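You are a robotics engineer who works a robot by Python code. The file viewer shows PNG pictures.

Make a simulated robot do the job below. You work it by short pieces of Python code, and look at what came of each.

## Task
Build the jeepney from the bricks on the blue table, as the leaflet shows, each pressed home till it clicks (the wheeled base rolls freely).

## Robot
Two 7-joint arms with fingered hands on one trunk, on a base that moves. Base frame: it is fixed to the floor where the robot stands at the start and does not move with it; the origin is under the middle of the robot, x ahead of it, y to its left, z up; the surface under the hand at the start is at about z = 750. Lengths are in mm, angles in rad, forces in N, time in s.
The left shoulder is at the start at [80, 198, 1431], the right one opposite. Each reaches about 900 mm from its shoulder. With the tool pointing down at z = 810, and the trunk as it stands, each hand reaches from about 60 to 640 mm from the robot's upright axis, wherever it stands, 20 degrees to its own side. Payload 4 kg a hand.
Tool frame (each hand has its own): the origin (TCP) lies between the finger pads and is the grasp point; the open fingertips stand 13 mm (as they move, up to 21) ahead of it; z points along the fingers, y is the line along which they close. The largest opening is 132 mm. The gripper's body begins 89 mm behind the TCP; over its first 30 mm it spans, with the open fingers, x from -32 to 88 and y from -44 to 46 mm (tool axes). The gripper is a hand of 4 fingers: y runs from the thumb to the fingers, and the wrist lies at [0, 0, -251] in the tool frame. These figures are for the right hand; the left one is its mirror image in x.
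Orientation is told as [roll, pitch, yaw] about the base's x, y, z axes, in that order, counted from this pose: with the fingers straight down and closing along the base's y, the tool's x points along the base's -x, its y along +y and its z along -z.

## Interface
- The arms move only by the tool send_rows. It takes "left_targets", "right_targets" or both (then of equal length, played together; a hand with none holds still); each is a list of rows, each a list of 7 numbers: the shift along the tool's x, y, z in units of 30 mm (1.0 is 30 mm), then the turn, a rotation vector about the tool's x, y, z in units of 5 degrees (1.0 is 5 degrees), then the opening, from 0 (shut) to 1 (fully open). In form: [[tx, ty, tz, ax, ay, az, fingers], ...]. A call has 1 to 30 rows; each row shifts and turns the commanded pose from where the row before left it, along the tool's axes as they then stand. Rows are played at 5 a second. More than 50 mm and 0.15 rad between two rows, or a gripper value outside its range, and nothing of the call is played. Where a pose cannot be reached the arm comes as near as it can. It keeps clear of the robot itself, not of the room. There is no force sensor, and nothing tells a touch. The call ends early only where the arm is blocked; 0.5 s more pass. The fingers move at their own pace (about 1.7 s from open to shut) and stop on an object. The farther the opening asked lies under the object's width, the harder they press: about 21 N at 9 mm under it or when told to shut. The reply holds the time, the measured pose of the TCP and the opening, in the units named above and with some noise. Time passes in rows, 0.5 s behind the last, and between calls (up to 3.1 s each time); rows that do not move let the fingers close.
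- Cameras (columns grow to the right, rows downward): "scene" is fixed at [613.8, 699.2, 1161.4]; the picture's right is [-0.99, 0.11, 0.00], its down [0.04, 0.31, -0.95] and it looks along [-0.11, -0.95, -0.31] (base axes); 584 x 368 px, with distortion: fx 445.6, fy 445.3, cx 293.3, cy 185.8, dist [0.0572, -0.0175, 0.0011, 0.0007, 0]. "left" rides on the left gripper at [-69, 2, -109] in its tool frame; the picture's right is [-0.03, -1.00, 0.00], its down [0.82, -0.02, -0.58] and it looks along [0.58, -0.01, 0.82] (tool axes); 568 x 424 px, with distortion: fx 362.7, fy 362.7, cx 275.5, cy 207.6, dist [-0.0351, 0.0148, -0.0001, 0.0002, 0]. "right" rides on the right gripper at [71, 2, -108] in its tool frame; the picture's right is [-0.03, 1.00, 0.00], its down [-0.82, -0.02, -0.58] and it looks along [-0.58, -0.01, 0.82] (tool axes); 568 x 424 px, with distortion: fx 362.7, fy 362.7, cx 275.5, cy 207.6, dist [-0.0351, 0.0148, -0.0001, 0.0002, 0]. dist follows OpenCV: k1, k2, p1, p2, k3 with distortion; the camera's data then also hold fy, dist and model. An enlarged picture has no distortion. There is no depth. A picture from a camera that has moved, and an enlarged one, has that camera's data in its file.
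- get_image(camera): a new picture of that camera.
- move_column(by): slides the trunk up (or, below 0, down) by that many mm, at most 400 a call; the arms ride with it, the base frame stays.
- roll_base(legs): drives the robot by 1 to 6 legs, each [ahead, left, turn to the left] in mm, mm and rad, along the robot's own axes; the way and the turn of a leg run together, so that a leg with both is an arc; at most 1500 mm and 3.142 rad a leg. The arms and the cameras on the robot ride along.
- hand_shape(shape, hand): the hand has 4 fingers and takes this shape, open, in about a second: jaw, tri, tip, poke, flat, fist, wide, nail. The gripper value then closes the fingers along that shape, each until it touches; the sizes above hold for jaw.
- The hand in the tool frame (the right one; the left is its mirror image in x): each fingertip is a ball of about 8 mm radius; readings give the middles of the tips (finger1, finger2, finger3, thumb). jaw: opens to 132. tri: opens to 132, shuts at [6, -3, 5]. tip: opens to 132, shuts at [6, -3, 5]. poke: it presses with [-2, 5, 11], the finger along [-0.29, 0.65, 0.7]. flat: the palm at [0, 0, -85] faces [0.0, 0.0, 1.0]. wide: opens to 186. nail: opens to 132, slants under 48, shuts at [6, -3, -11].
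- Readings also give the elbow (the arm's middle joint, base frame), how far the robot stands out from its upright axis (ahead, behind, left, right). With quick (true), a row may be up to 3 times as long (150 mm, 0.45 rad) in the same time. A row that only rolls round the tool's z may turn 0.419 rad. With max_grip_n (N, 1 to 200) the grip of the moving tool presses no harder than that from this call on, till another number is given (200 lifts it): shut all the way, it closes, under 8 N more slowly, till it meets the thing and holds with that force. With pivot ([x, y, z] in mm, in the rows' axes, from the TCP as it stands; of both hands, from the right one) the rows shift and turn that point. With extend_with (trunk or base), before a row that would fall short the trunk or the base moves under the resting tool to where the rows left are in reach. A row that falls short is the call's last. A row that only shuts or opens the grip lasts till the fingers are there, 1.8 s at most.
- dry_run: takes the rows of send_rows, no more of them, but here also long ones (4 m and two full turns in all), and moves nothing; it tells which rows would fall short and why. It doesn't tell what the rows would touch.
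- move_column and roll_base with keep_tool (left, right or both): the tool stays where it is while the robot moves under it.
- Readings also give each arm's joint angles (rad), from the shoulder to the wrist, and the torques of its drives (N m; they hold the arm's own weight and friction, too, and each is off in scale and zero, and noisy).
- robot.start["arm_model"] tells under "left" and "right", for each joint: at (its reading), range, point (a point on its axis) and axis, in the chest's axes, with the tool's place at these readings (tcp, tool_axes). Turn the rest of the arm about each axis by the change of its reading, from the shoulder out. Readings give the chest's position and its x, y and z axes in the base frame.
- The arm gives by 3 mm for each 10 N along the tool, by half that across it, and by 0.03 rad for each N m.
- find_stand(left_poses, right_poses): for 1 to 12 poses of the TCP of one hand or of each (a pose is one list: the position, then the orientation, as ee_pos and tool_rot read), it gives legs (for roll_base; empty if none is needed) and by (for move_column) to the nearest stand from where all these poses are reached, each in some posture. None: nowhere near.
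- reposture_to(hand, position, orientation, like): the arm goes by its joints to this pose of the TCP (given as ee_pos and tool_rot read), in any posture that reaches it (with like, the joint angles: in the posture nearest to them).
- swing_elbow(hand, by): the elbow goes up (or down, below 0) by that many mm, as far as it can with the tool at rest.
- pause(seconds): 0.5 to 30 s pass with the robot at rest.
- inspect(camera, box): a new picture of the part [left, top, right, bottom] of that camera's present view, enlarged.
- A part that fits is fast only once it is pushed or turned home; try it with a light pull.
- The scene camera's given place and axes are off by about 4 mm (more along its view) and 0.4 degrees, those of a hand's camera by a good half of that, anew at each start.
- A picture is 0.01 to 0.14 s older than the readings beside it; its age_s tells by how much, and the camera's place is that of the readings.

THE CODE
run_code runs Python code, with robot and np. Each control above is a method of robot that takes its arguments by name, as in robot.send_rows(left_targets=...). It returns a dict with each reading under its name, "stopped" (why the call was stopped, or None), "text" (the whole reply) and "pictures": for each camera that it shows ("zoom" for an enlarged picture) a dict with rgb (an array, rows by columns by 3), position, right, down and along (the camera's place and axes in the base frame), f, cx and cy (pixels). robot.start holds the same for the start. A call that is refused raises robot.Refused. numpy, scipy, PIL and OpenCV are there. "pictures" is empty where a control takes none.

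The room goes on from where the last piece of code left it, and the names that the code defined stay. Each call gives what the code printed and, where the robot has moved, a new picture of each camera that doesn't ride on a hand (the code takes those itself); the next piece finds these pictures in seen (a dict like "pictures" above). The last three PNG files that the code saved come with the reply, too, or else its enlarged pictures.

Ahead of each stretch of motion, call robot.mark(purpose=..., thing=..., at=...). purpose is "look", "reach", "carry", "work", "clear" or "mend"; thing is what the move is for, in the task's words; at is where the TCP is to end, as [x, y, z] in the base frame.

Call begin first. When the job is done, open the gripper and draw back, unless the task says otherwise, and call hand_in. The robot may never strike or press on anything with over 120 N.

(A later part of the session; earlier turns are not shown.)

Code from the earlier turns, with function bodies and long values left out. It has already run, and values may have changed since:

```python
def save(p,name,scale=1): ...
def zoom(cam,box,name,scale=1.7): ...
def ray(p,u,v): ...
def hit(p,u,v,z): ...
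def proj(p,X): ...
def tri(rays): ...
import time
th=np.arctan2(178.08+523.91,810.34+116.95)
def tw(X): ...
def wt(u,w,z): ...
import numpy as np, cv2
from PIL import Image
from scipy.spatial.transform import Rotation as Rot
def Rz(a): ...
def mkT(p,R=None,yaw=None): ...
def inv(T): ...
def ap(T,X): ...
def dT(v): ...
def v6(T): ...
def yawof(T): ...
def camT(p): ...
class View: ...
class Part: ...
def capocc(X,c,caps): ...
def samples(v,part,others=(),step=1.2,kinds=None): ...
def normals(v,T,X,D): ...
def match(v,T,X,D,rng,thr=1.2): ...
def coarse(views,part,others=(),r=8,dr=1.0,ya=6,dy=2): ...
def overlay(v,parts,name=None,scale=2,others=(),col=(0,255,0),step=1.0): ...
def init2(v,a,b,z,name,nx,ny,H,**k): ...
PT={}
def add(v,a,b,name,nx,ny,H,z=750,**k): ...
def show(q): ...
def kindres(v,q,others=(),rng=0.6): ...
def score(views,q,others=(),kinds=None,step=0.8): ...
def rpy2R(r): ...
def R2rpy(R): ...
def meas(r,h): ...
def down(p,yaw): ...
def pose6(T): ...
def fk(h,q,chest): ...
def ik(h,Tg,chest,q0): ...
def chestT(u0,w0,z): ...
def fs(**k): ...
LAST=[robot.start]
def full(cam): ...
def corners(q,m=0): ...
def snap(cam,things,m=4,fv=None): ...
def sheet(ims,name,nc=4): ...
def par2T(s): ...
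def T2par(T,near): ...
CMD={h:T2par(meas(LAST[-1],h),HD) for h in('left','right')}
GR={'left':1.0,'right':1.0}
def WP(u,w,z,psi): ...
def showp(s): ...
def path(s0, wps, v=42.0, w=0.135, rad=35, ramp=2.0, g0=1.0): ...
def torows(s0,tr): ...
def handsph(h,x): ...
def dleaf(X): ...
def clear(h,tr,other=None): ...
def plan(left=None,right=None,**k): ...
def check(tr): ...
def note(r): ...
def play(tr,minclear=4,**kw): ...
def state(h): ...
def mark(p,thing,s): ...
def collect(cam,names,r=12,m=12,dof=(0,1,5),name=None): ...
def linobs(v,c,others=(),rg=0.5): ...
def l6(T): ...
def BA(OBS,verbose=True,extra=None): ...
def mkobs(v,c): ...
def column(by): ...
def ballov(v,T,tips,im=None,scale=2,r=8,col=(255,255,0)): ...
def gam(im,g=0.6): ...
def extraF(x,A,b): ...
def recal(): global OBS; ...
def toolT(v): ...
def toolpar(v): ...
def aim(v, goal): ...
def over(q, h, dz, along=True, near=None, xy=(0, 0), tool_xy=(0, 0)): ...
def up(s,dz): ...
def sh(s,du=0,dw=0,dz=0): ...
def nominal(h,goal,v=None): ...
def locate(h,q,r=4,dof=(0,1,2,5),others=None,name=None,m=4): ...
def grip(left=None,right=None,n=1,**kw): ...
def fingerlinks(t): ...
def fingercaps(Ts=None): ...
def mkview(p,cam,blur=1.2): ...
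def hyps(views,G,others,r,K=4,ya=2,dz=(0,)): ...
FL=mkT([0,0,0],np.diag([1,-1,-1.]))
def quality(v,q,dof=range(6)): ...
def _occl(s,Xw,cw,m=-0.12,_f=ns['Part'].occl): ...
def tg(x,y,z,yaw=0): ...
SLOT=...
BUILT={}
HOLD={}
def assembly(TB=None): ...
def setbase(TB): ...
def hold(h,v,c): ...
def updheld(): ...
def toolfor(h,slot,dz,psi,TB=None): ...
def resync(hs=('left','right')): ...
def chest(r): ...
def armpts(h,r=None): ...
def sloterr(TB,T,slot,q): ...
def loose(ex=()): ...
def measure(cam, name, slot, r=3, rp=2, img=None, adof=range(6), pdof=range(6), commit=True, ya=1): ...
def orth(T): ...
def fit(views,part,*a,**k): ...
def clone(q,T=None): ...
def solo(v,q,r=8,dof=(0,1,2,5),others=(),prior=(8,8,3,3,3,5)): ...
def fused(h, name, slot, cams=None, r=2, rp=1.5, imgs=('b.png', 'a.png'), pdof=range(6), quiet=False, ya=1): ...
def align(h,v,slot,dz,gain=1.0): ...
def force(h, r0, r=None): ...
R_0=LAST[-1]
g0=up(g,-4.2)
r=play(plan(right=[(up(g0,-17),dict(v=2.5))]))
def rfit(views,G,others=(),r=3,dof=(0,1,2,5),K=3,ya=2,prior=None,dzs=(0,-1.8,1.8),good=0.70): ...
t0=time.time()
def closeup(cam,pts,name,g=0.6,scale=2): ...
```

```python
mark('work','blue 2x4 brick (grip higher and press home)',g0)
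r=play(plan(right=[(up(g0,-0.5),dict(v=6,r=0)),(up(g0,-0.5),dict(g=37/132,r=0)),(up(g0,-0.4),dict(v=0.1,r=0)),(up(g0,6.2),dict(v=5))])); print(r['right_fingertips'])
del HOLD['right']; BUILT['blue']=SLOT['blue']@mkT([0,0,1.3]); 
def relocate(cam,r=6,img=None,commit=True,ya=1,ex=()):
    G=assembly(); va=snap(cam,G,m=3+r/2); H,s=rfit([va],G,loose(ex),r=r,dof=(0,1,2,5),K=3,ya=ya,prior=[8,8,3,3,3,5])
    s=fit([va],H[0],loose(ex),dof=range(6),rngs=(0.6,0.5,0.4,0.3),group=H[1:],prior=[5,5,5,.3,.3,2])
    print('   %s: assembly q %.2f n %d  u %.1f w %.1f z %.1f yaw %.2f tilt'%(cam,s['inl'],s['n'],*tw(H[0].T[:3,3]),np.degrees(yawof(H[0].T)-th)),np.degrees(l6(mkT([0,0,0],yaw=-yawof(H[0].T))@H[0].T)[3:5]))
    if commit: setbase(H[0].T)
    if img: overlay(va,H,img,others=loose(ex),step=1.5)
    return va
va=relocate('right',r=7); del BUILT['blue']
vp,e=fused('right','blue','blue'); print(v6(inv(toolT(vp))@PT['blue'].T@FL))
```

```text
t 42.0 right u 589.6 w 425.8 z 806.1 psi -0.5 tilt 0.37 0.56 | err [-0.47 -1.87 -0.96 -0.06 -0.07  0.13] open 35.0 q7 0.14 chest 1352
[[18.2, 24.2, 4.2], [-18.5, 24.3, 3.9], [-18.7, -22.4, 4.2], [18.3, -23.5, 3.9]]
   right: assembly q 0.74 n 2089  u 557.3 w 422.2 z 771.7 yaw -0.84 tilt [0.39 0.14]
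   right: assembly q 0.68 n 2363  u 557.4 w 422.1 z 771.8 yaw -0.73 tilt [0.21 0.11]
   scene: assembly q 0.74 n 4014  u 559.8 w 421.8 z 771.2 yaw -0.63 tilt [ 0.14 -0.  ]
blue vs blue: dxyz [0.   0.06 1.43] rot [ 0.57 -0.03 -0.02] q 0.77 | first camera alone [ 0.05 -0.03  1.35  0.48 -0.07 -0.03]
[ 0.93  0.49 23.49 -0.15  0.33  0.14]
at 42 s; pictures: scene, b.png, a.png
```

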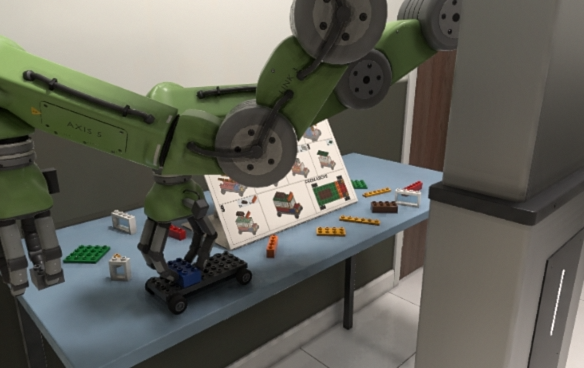

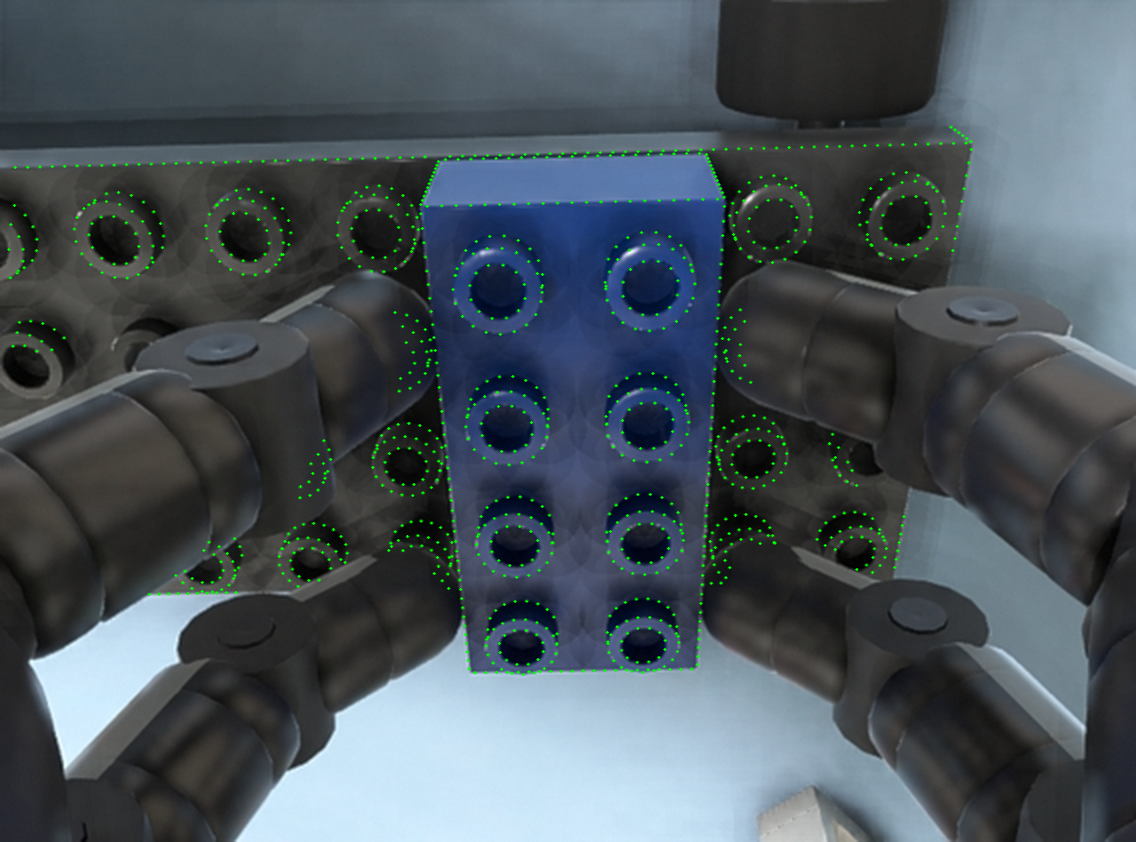

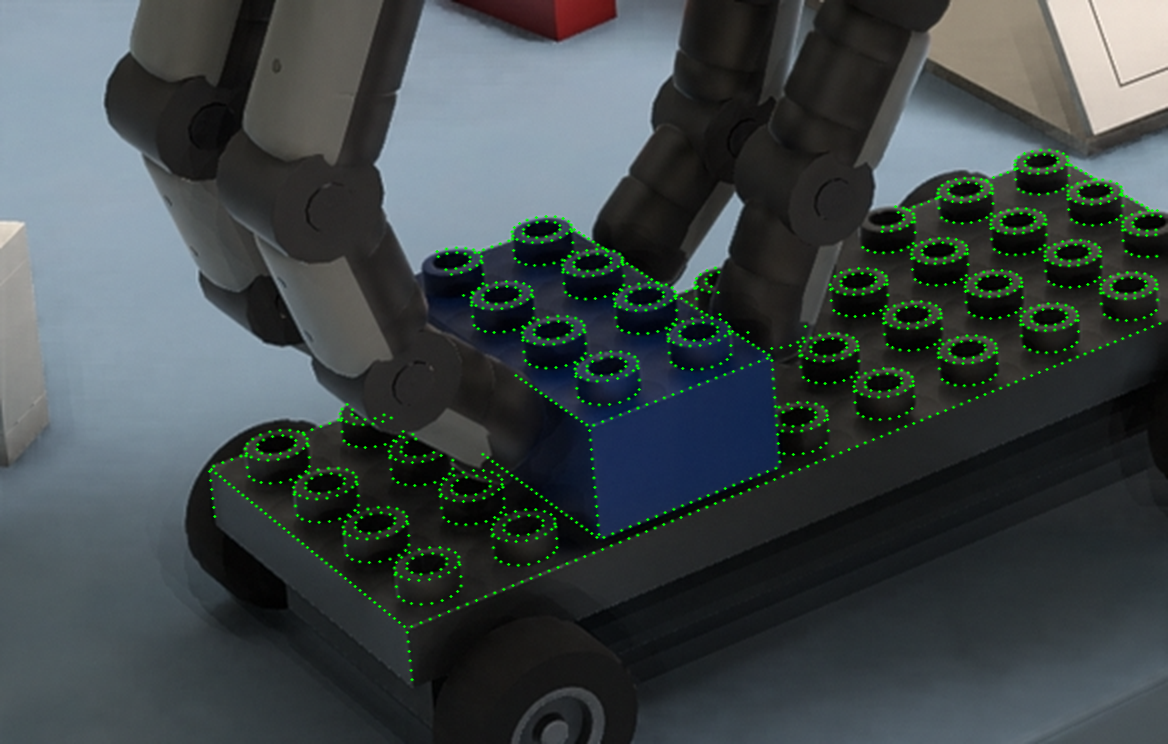

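```python
def radial(h):
    s=armpts(h)[1]; p=tw(CMD[h][:3]); d=p[:2]-s[:2]; return d/np.linalg.norm(d)
def pressed(h,s,d,k=0.3):
    e=radial(h); return sh(s,-k*d*e[0],-k*d*e[1],-d)
R_0=LAST[-1]; a=CMD['right'].copy(); HOLD['right']=('blue',orth(inv(toolT(vp))@PT['blue'].T))
r=grip(right=22,n=1)
r=play(plan(right=[(pressed('right',a,18),dict(v=3.5))])); updheld(); print('F',force('right',R_0),r['right_fingertips'])
vp,e=fused('right','blue','blue',r=4,rp=2.5,imgs=('b.png',None))
_=closeup('scene',ap(PT['base'].T,[[16,32,9.6],[60,32,9.6],[48,0,30]]),'c.png')
```

```text
t 42.7 right u 589.3 w 425.5 z 806.3 psi -0.5 tilt 0.33 0.61 | err [-0.79 -2.11 -0.76 -0.06 -0.1   0.18] open 28.9 q7 0.14 chest 1352
t 44.8 right u 590.2 w 425.1 z 802.9 psi -0.5 tilt 0.58 -0.21 | err [ 4.89 -0.16 13.84 -0.12  0.15 -0.64] open 29.9 q7 0.13 chest 1353
F [-1.65  0.17 27.74] [[18.8, 20.8, 2.7], [-17.6, 20.4, 3.7], [-18.5, -19.9, 4.3], [18.0, -20.2, 4.1]]
   right: assembly q 0.72 n 1794  u 557.9 w 422.0 z 770.7 yaw -0.60 tilt [0.23 0.13]
   scene: assembly q 0.73 n 3967  u 560.3 w 421.7 z 771.2 yaw -0.55 tilt [ 0.16 -0.  ]
blue vs blue: dxyz [-0.01  0.12  0.1 ] rot [ 0.06 -0.11 -0.01] q 0.77 | first camera alone [ 0.07  0.16  0.16  0.11 -0.28  0.04]
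      in tool [ 0.78  0.45 21.4   0.52  0.15  0.07]
at 45 s; pictures: scene, b.png, c.png
```

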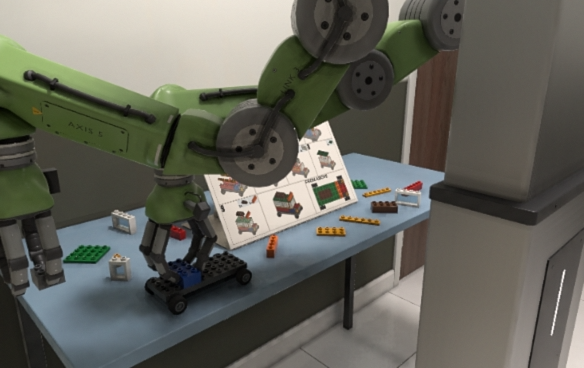

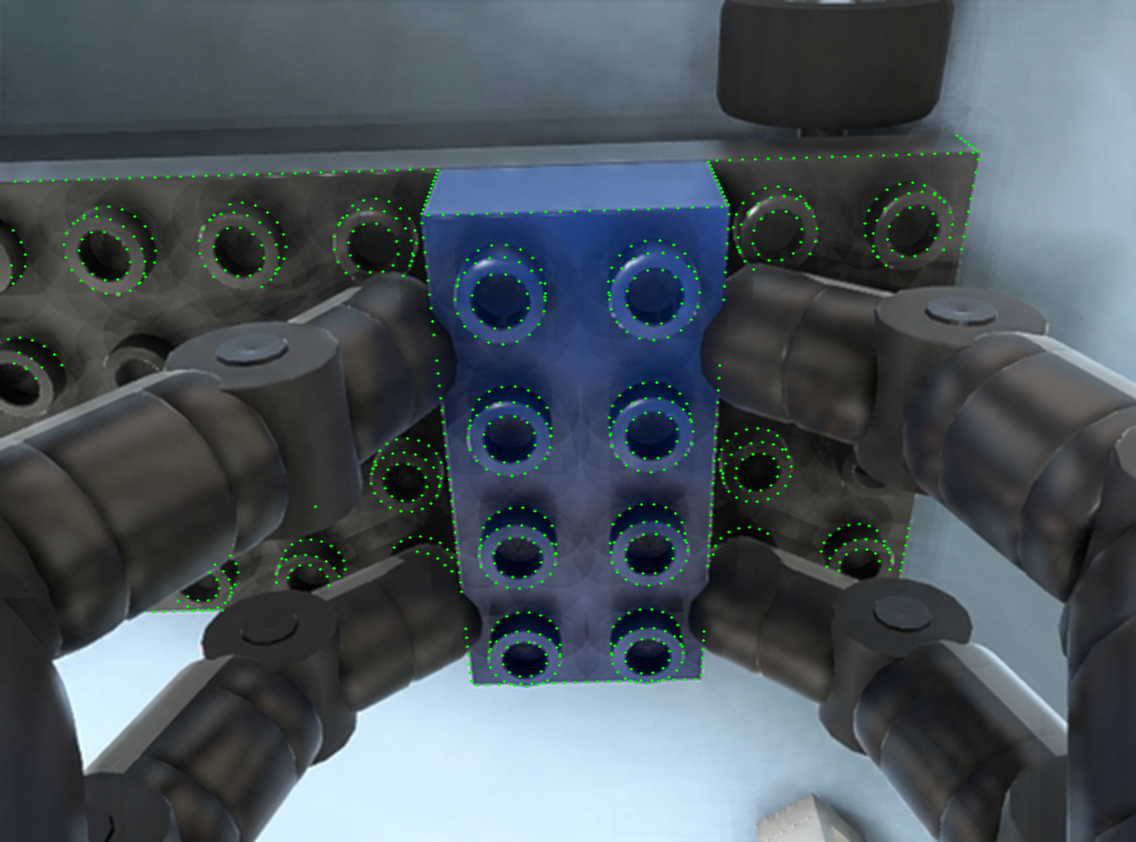

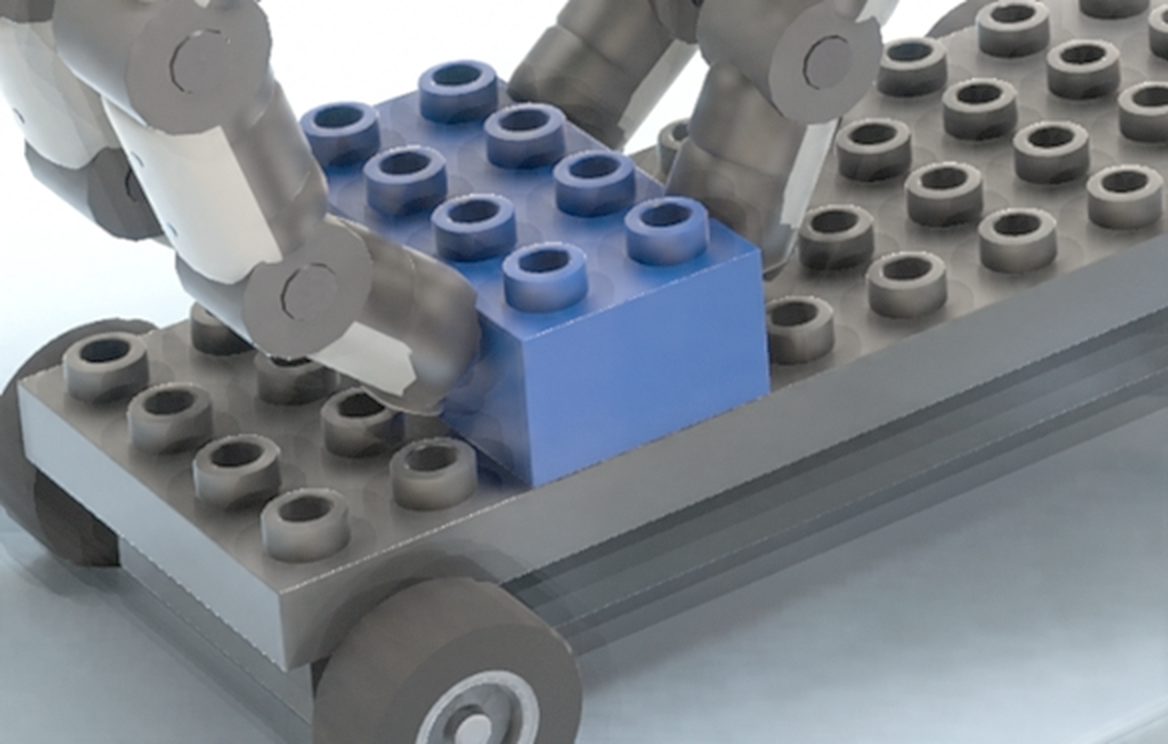

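```python
def seq(h,*items,s0=None,g0=None):
    s=np.array(CMD[h] if s0 is None else s0,float); g=GR[h] if g0 is None else g0; out=[]
    for it in items:
        if it[0]=='grip': g=it[1]/132; out.append(np.tile(np.r_[s,g],(it[2] if len(it)>2 else 1,1)))
        elif it[0]=='wait': out.append(np.tile(np.r_[s,g],(it[1],1)))
        else: t=path(s,it[1],g0=g,**(it[2] if len(it)>2 else {})); out.append(t); s=t[-1,:6]; g=t[-1,6]
    return np.vstack(out)
def both(**tr):
    n=max(len(t) for t in tr.values()); return {h:np.vstack([t,np.tile(t[-1],(n-len(t),1))]) for h,t in tr.items()}
def built(h,slot):
    n=HOLD.pop(h)[0] if h in HOLD else h; k=np.round((yawof(inv(PT['base'].T)@PT[n].T)-yawof(SLOT[slot]))/(np.pi/2))
    BUILT[n]=SLOT[slot]@mkT([0,0,0],yaw=k*np.pi/2); setbase(PT['base'].T)
def level(s): s=np.array(s,float); s[4:]=0; return s
built('right','blue')
mark('clear','blue 2x4 brick',up(a,45))
r=play(both(right=seq('right',('move',[(up(a,-2),dict(v=6))]),('grip',40,2)))); print(r['right_fingertips'])
gR=over(PT['red2'],'right',18.5+28,near=-90); print(showp(gR))
va=relocate('scene',r=3)
updheld(); gL=nominal('left',level(toolfor('left','gray',13,90))); print(showp(gL))
tR=seq('right',('move',[(up(level(a),52),dict(v=22,r=30)),(WP(150,480,855,-40),dict(r=60,g=34/132)),(WP(-40,480,850,-75),dict(r=50,v=36)),(up(gR,35),dict(r=25,v=32)),(gR,dict(v=16,g=32/132))]))
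tL=seq('left',('wait',7),('move',[(up(gL,25),dict(v=32,r=25)),(gL,dict(v=12))]))
tr=both(right=tR,left=tL); check(tr)
mark('carry','grey 2x2 brick',gL)
r=play(tr); updheld()
vp,e=fused('left','gray','gray',r=5,rp=2)
```

```text
t 47.4 right u 590.8 w 425.6 z 802.5 psi -0.6 tilt 0.26 0.62 | err [ 0.71 -2.11 -2.56 -0.18 -0.18  0.19] open 40.8 q7 0.14 chest 1352
[[17.0, 26.4, 5.4], [-18.6, 26.5, 5.4], [-18.3, -26.7, 5.1], [18.0, -27.7, 5.6]]
u -165.2 w 452.4 z 799.6 psi -84.6 tilt 0.00 0.00
   scene: assembly q 0.73 n 2587  u 560.5 w 421.2 z 771.5 yaw -0.42 tilt [ 0.1  -0.09]
u 639.9 w 421.7 z 814.5 psi 89.9 tilt 0.00 0.00
right 26 rows; clearance leaflet/other hand (np.float64(30.9), np.float64(105.7))
left 26 rows; clearance leaflet/other hand (np.float64(190.5), np.float64(105.7))
every row is in reach
left fingertips at the last pose, as now bent (base frame): [[768.0, 77.0, 809.0], [738.0, 57.0, 809.0], [762.0, 24.0, 809.0], [791.0, 46.0, 809.0]]
right fingertips at the last pose, as now bent (base frame): [[171.0, -467.0, 795.0], [144.0, -491.0, 795.0], [108.0, -451.0, 795.0], [134.0, -426.0, 795.0]]
t 53.8 right u -165.7 w 450.6 z 800.5 psi -84.3 tilt -0.16 0.17 | err [-0.51 -1.75  0.93  0.31 -0.16  0.17] open 32.7 q7 -0.30 chest 1356
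t 53.8 left u 641.1 w 421.0 z 815.3 psi 89.7 tilt -0.15 -0.18 | err [ 1.18 -0.74  0.84 -0.16 -0.15 -0.18] open 24.2 q7 -1.27 chest 1356
   left: assembly q 0.73 n 3513  u 557.8 w 421.9 z 771.5 yaw -0.47 tilt [ 0.12 -0.22]
   scene: assembly q 0.75 n 3758  u 558.7 w 420.5 z 771.8 yaw -0.34 tilt [-0.11 -0.15]
gray vs gray: dxyz [ 3.34  1.85 15.03] rot [-0.09  0.37  1.35] q 0.45 | first camera alone [ 3.64  1.93 15.21  0.04  0.02  1.29]
      in tool [16.62 -0.22 17.83  0.    0.31 88.99]
at 54 s; pictures: scene, b.png, a.png
```

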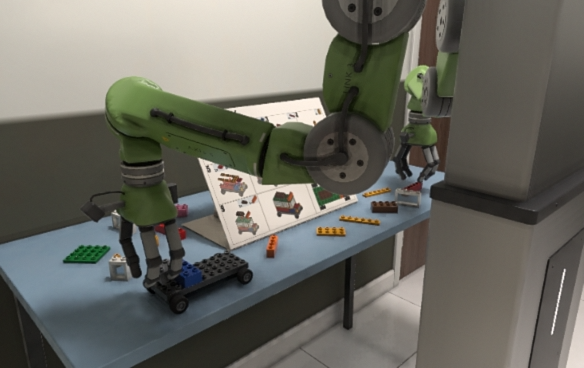

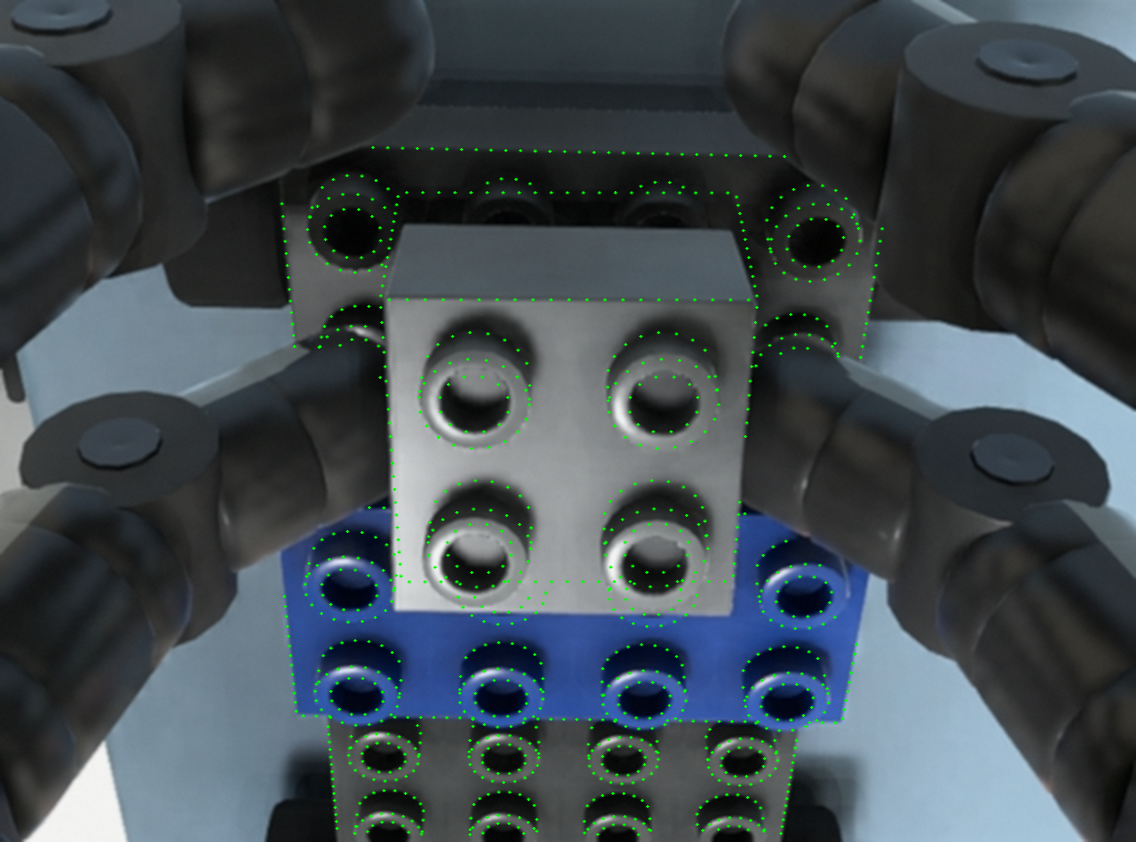

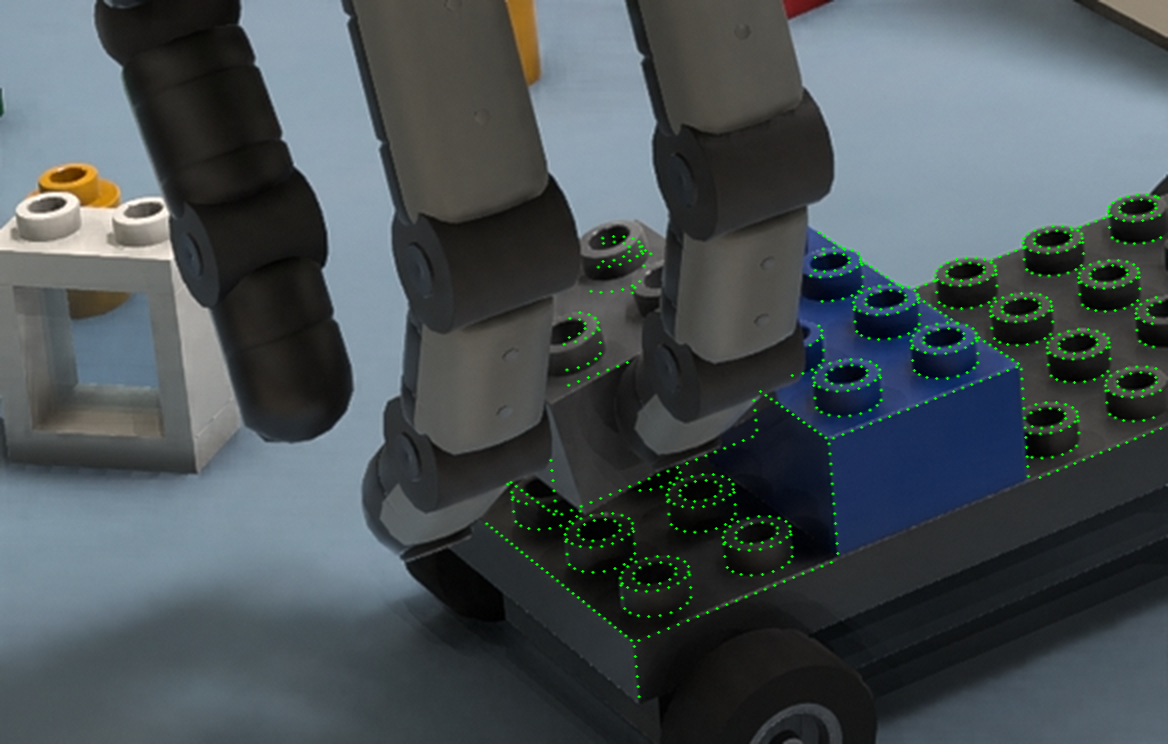

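```python
def pivotfit(h,name,angs=range(-24,25,4),pin=None):
    q=PT[name]; v=snap(h,[q],m=10); T=toolT(v); pin=np.array(pin if pin is not None else [0,0,5.]); best=None; A=assembly()
    for a_ in angs:
        Rm=mkT(pin)@mkT([0,0,0],Rot.from_rotvec([0,np.radians(a_),0]).as_matrix())@mkT(-pin)
        c=clone(q,T@Rm@HOLD[h][1]); 
        for T2 in hyps([v],[c],A,2.5,K=2,ya=1):
            c2=clone(c,T2); s=fit([v],c2,A if False else (),dof=range(6),rngs=(1.2,0.9,0.7,0.5,0.4,0.3),prior=[5,5,5,5,5,5])
            if best is None or s['inl']>best[1]['inl']: best=(c2,s,a_)
    c,s,a_=best; print(a_,s,'in tool',v6(inv(T)@c.T@FL)); return v,c
HOLD['left']=('gray',mkT([18.6,0.13,18.4],yaw=np.pi/2)@FL); updheld()
v,c=pivotfit('left','gray',pin=[18,0,5]); hold('left',v,c)
vp,e=fused('left','gray','gray',r=2,rp=0.6)
print(PT['gray'].T[:3,2]@PT['base'].T[:3,:3]); print(ap(inv(PT['base'].T),corners(PT['gray']))-[0,0,9.6])
```

```text
8 {'n': 463, 'inl': 0.83, 'rms': 0.43, 'sd': array([0.05, 0.05, 0.08, 0.11, 0.16, 0.08])} in tool [20.88 -0.13 16.67  7.69  8.01 89.8 ]
   left: assembly q 0.73 n 3628  u 557.9 w 421.9 z 771.6 yaw -0.48 tilt [ 0.13 -0.23]
   scene: assembly q 0.75 n 3946  u 558.7 w 420.5 z 771.8 yaw -0.35 tilt [-0.12 -0.14]
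gray vs gray: dxyz [-0.89  1.96 16.25] rot [-0.15 10.6   0.27] q 0.78 | first camera alone [-0.82  2.   16.27 -0.02 10.19  0.2 ]
      in tool [20.85 -0.11 16.6   8.04  8.32 89.77]
[0.18 0.   0.98]
[[ 47.5   17.69  19.12]
 [ 51.77  17.76  41.92]
 [ 78.56  17.83  13.3 ]
 [ 82.83  17.9   36.11]
 [ 47.66 -13.91  19.19]
 [ 51.93 -13.84  41.99]
 [ 78.72 -13.77  13.37]
 [ 82.99 -13.7   36.18]]
at 54 s; pictures: b.png, a.png
```

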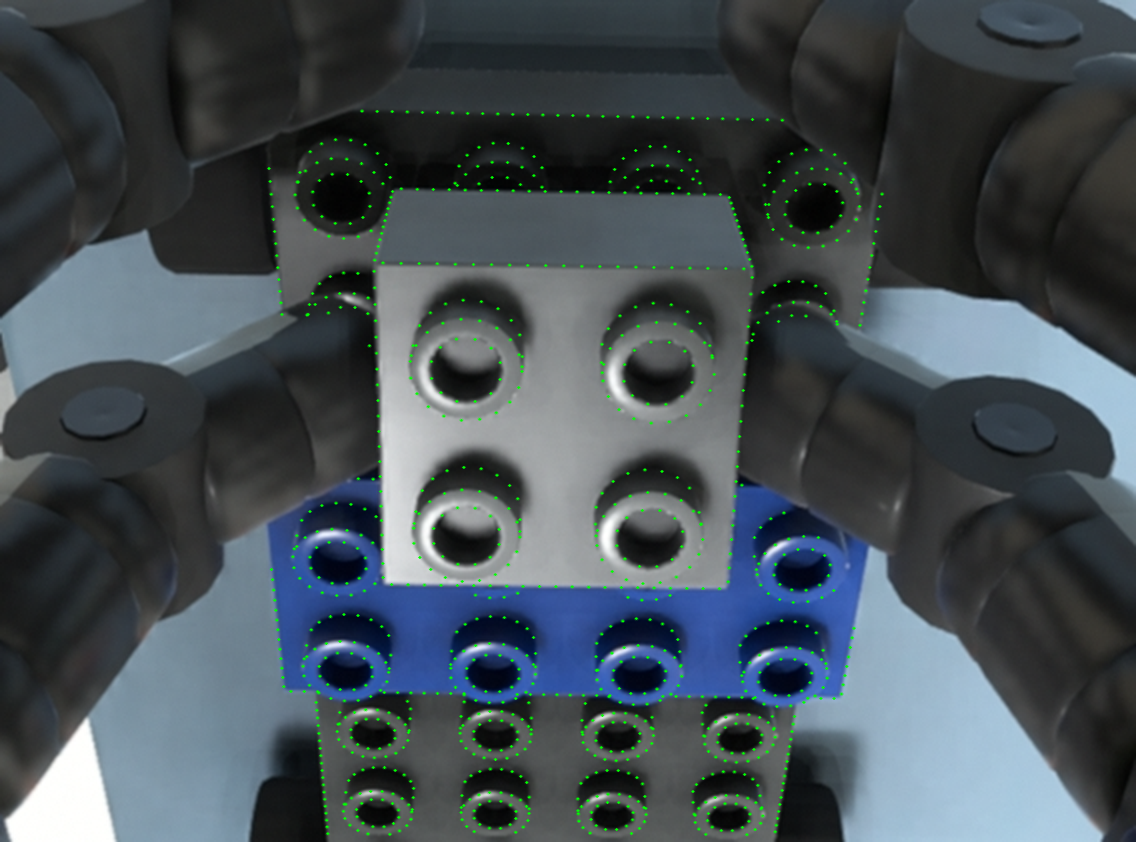

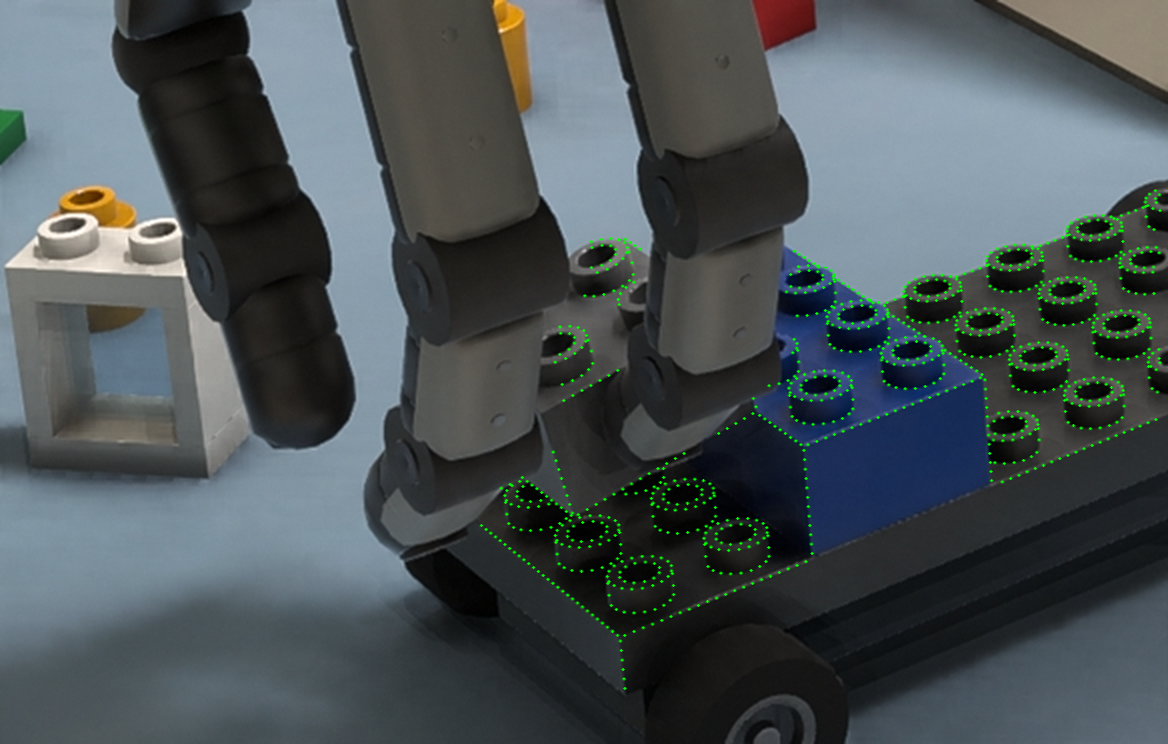

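```python
def bsh(s,dx=0,dy=0,dz=0):
    s=np.array(s,float); s[:3]+=PT['base'].T[:3,:3]@np.array([dx,dy,dz]); return s
g=bsh(align('left',vp,'gray',7.0),1.2); print(showp(CMD['left']),'->',showp(g))
mark('mend','grey 2x2 brick (level it and bring it over its studs)',g)
r=play(plan(left=[(bsh(CMD['left'],3,0,0.8),dict(v=3,r=0)),(g,dict(v=4))],w=0.06)); updheld()
vp,e=fused('left','gray','gray',r=3,rp=1.5)
```

```text
u 639.9 w 421.7 z 814.5 psi 89.9 tilt 0.00 0.00 -> u 638.6 w 423.8 z 808.8 psi 89.6 tilt 6.43 -8.43
t 55.3 left u 639.3 w 423.3 z 808.7 psi 89.7 tilt 6.31 -8.44 | err [ 0.73 -0.51 -0.07  0.1  -0.11 -0.01] open 24.2 q7 -1.02 chest 1356
   left: assembly q 0.70 n 3272  u 557.1 w 423.0 z 771.0 yaw -0.50 tilt [ 0.   -0.28]
   scene: assembly q 0.75 n 3342  u 557.7 w 420.9 z 771.6 yaw -0.40 tilt [-0.09 -0.12]
gray vs gray: dxyz [2.5  0.02 6.2 ] rot [-0.42 -1.28  0.51] q 0.57 | first camera alone [ 2.4   0.08  6.28 -0.17 -0.05  0.34]
      in tool [19.83 -0.18 16.52  7.37  6.91 89.57]
at 55 s; pictures: scene, b.png, a.png
```

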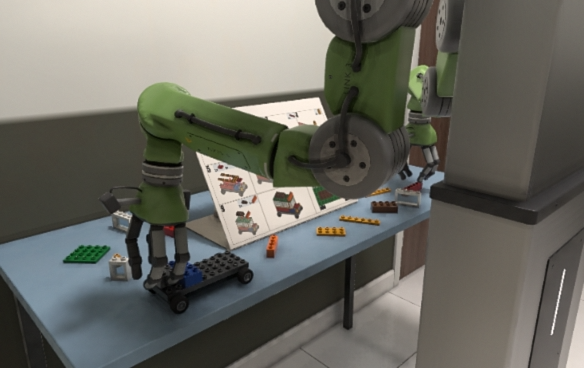

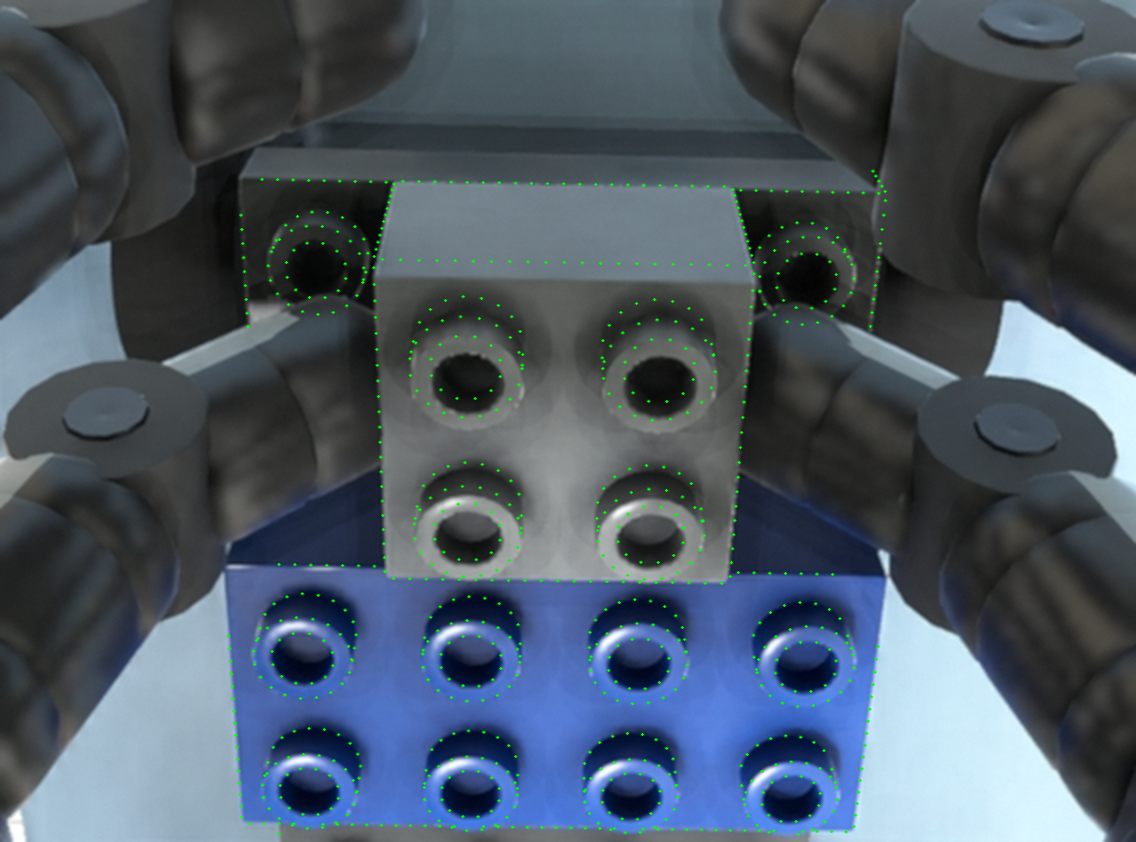

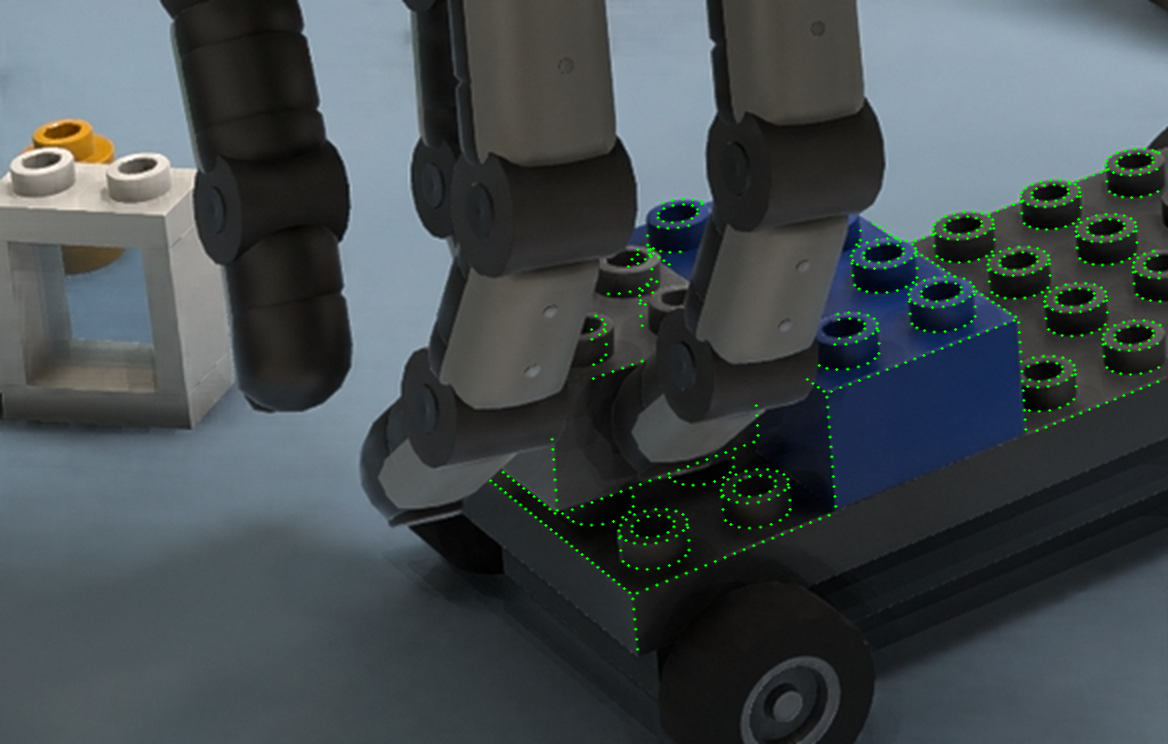

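```python
v,c=pivotfit('left','gray',angs=range(-12,5,3),pin=[18,0,5]); hold('left',v,c)
vp,e=fused('left','gray','gray',r=2,rp=0.6)
print(ap(inv(PT['base'].T),corners(PT['gray']))-[0,0,9.6])
```

```text
-9 {'n': 463, 'inl': 0.9, 'rms': 0.36, 'sd': array([0.04, 0.06, 0.07, 0.08, 0.11, 0.07])} in tool [19.38 -0.11 16.74  3.61  3.66 90.01]
   left: assembly q 0.70 n 3249  u 557.1 w 423.0 z 771.0 yaw -0.51 tilt [-0.04 -0.29]
   scene: assembly q 0.75 n 3336  u 557.7 w 420.9 z 771.6 yaw -0.42 tilt [-0.09 -0.12]
gray vs gray: dxyz [2.79 0.   5.71] rot [-0.33 -5.62  0.4 ] q 0.82 | first camera alone [ 3.09  0.12  6.23  0.03 -5.8   0.27]
      in tool [19.65 -0.19 17.06  3.94  3.52 89.85]
[[ 50.96  15.69   4.06]
 [ 48.69  15.81  27.15]
 [ 82.41  15.92   7.16]
 [ 80.14  16.05  30.25]
 [ 51.18 -15.91   4.26]
 [ 48.9  -15.78  27.35]
 [ 82.62 -15.68   7.35]
 [ 80.35 -15.55  30.44]]
at 55 s; pictures: b.png, a.png
```

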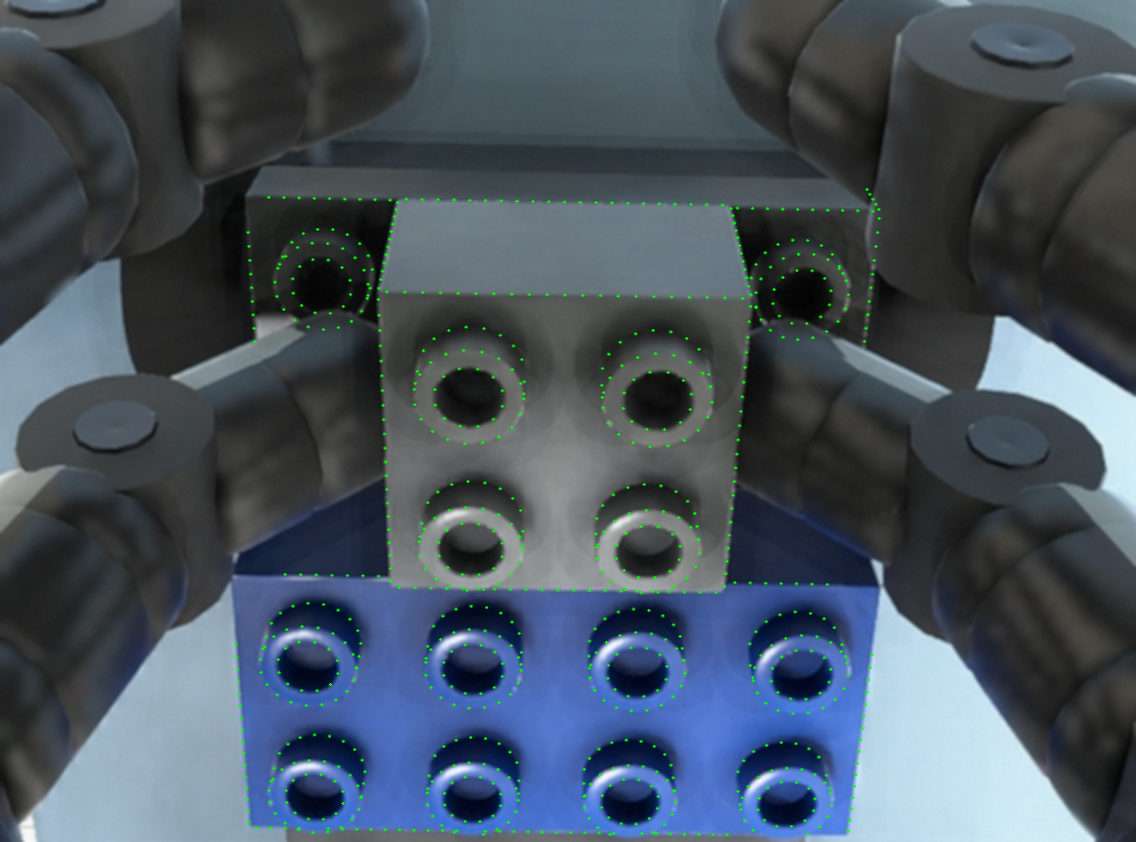

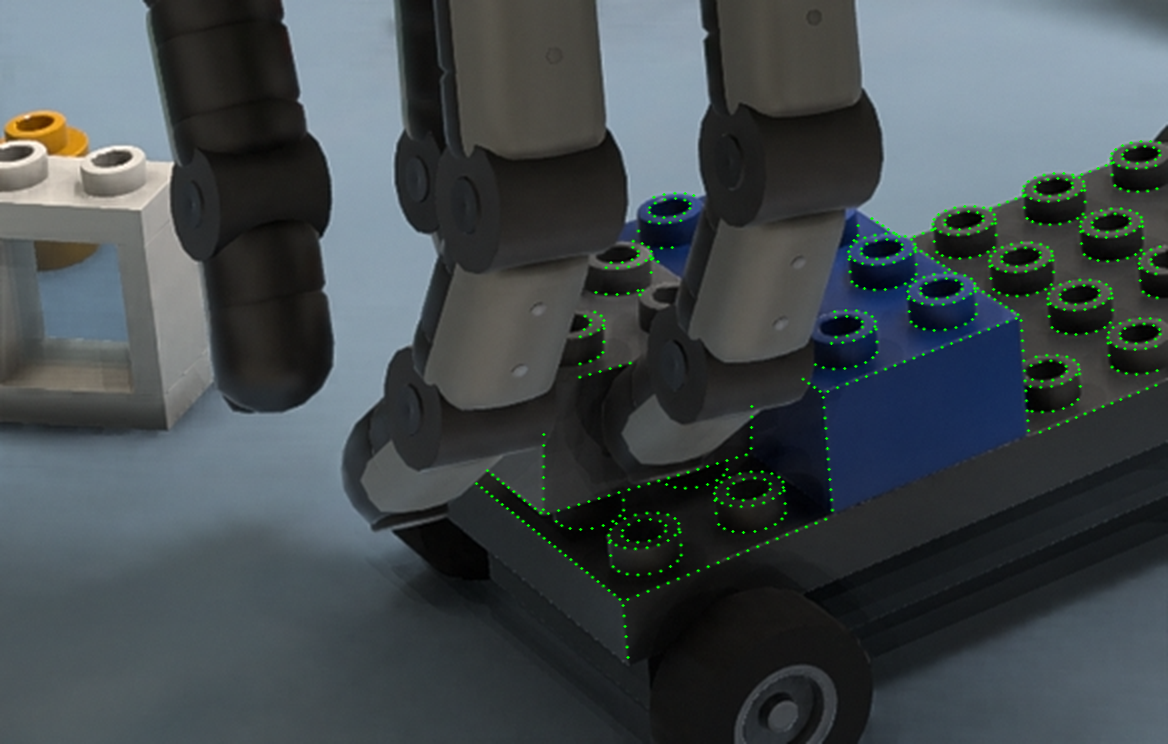

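```python
PINCH={'left':[18,0,5]}
def look(h,slot,angs=range(-4,5,2),r=2,**k):
    name=HOLD[h][0]; updheld()
    if PINCH.get(h) is not None:
        v,c=pivotfit(h,name,angs=angs,pin=PINCH[h]); hold(h,v,c); return fused(h,name,slot,r=r,rp=0.6,**k)
    return fused(h,name,slot,r=r,**k)
g=bsh(align('left',vp,'gray',5.8),0.5); print(showp(CMD['left']),'->',showp(g))
r=play(plan(left=[(g,dict(v=3))],w=0.06))
vp,e=look('left','gray',angs=range(-6,3,2))
print(ap(inv(PT['base'].T),corners(PT['gray']))[::2]-[0,0,9.6])
```

```text
u 638.6 w 423.8 z 808.8 psi 89.6 tilt 6.43 -8.43 -> u 638.2 w 424.0 z 807.2 psi 89.1 tilt 3.30 -3.76
t 56.4 left u 637.4 w 423.1 z 807.2 psi 89.3 tilt 3.43 -3.88 | err [-0.77 -0.91  0.03  0.15  0.13 -0.12] open 24.2 q7 -1.14 chest 1356
-6 {'n': 460, 'inl': 0.88, 'rms': 0.4, 'sd': array([0.04, 0.06, 0.07, 0.09, 0.13, 0.08])} in tool [18.72 -0.08 16.99  0.96  1.12 90.06]
   left: assembly q 0.74 n 3252  u 555.8 w 423.5 z 771.7 yaw -0.52 tilt [-0.01 -0.12]
   scene: assembly q 0.76 n 3360  u 556.5 w 421.1 z 771.5 yaw -0.40 tilt [-0.09 -0.09]
gray vs gray: dxyz [ 2.62 -0.03  5.67] rot [ 0.24 -3.56 -0.34] q 0.80 | first camera alone [ 2.8   0.03  5.97  0.42 -3.62 -0.3 ]
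      in tool [18.86 -0.12 17.17  1.28  1.12 90.14]
[[ 50.95  15.87   4.76]
 [ 82.48  15.68   6.72]
 [ 50.76 -15.73   4.62]
 [ 82.3  -15.92   6.58]]
at 56 s; pictures: scene, b.png, a.png
```

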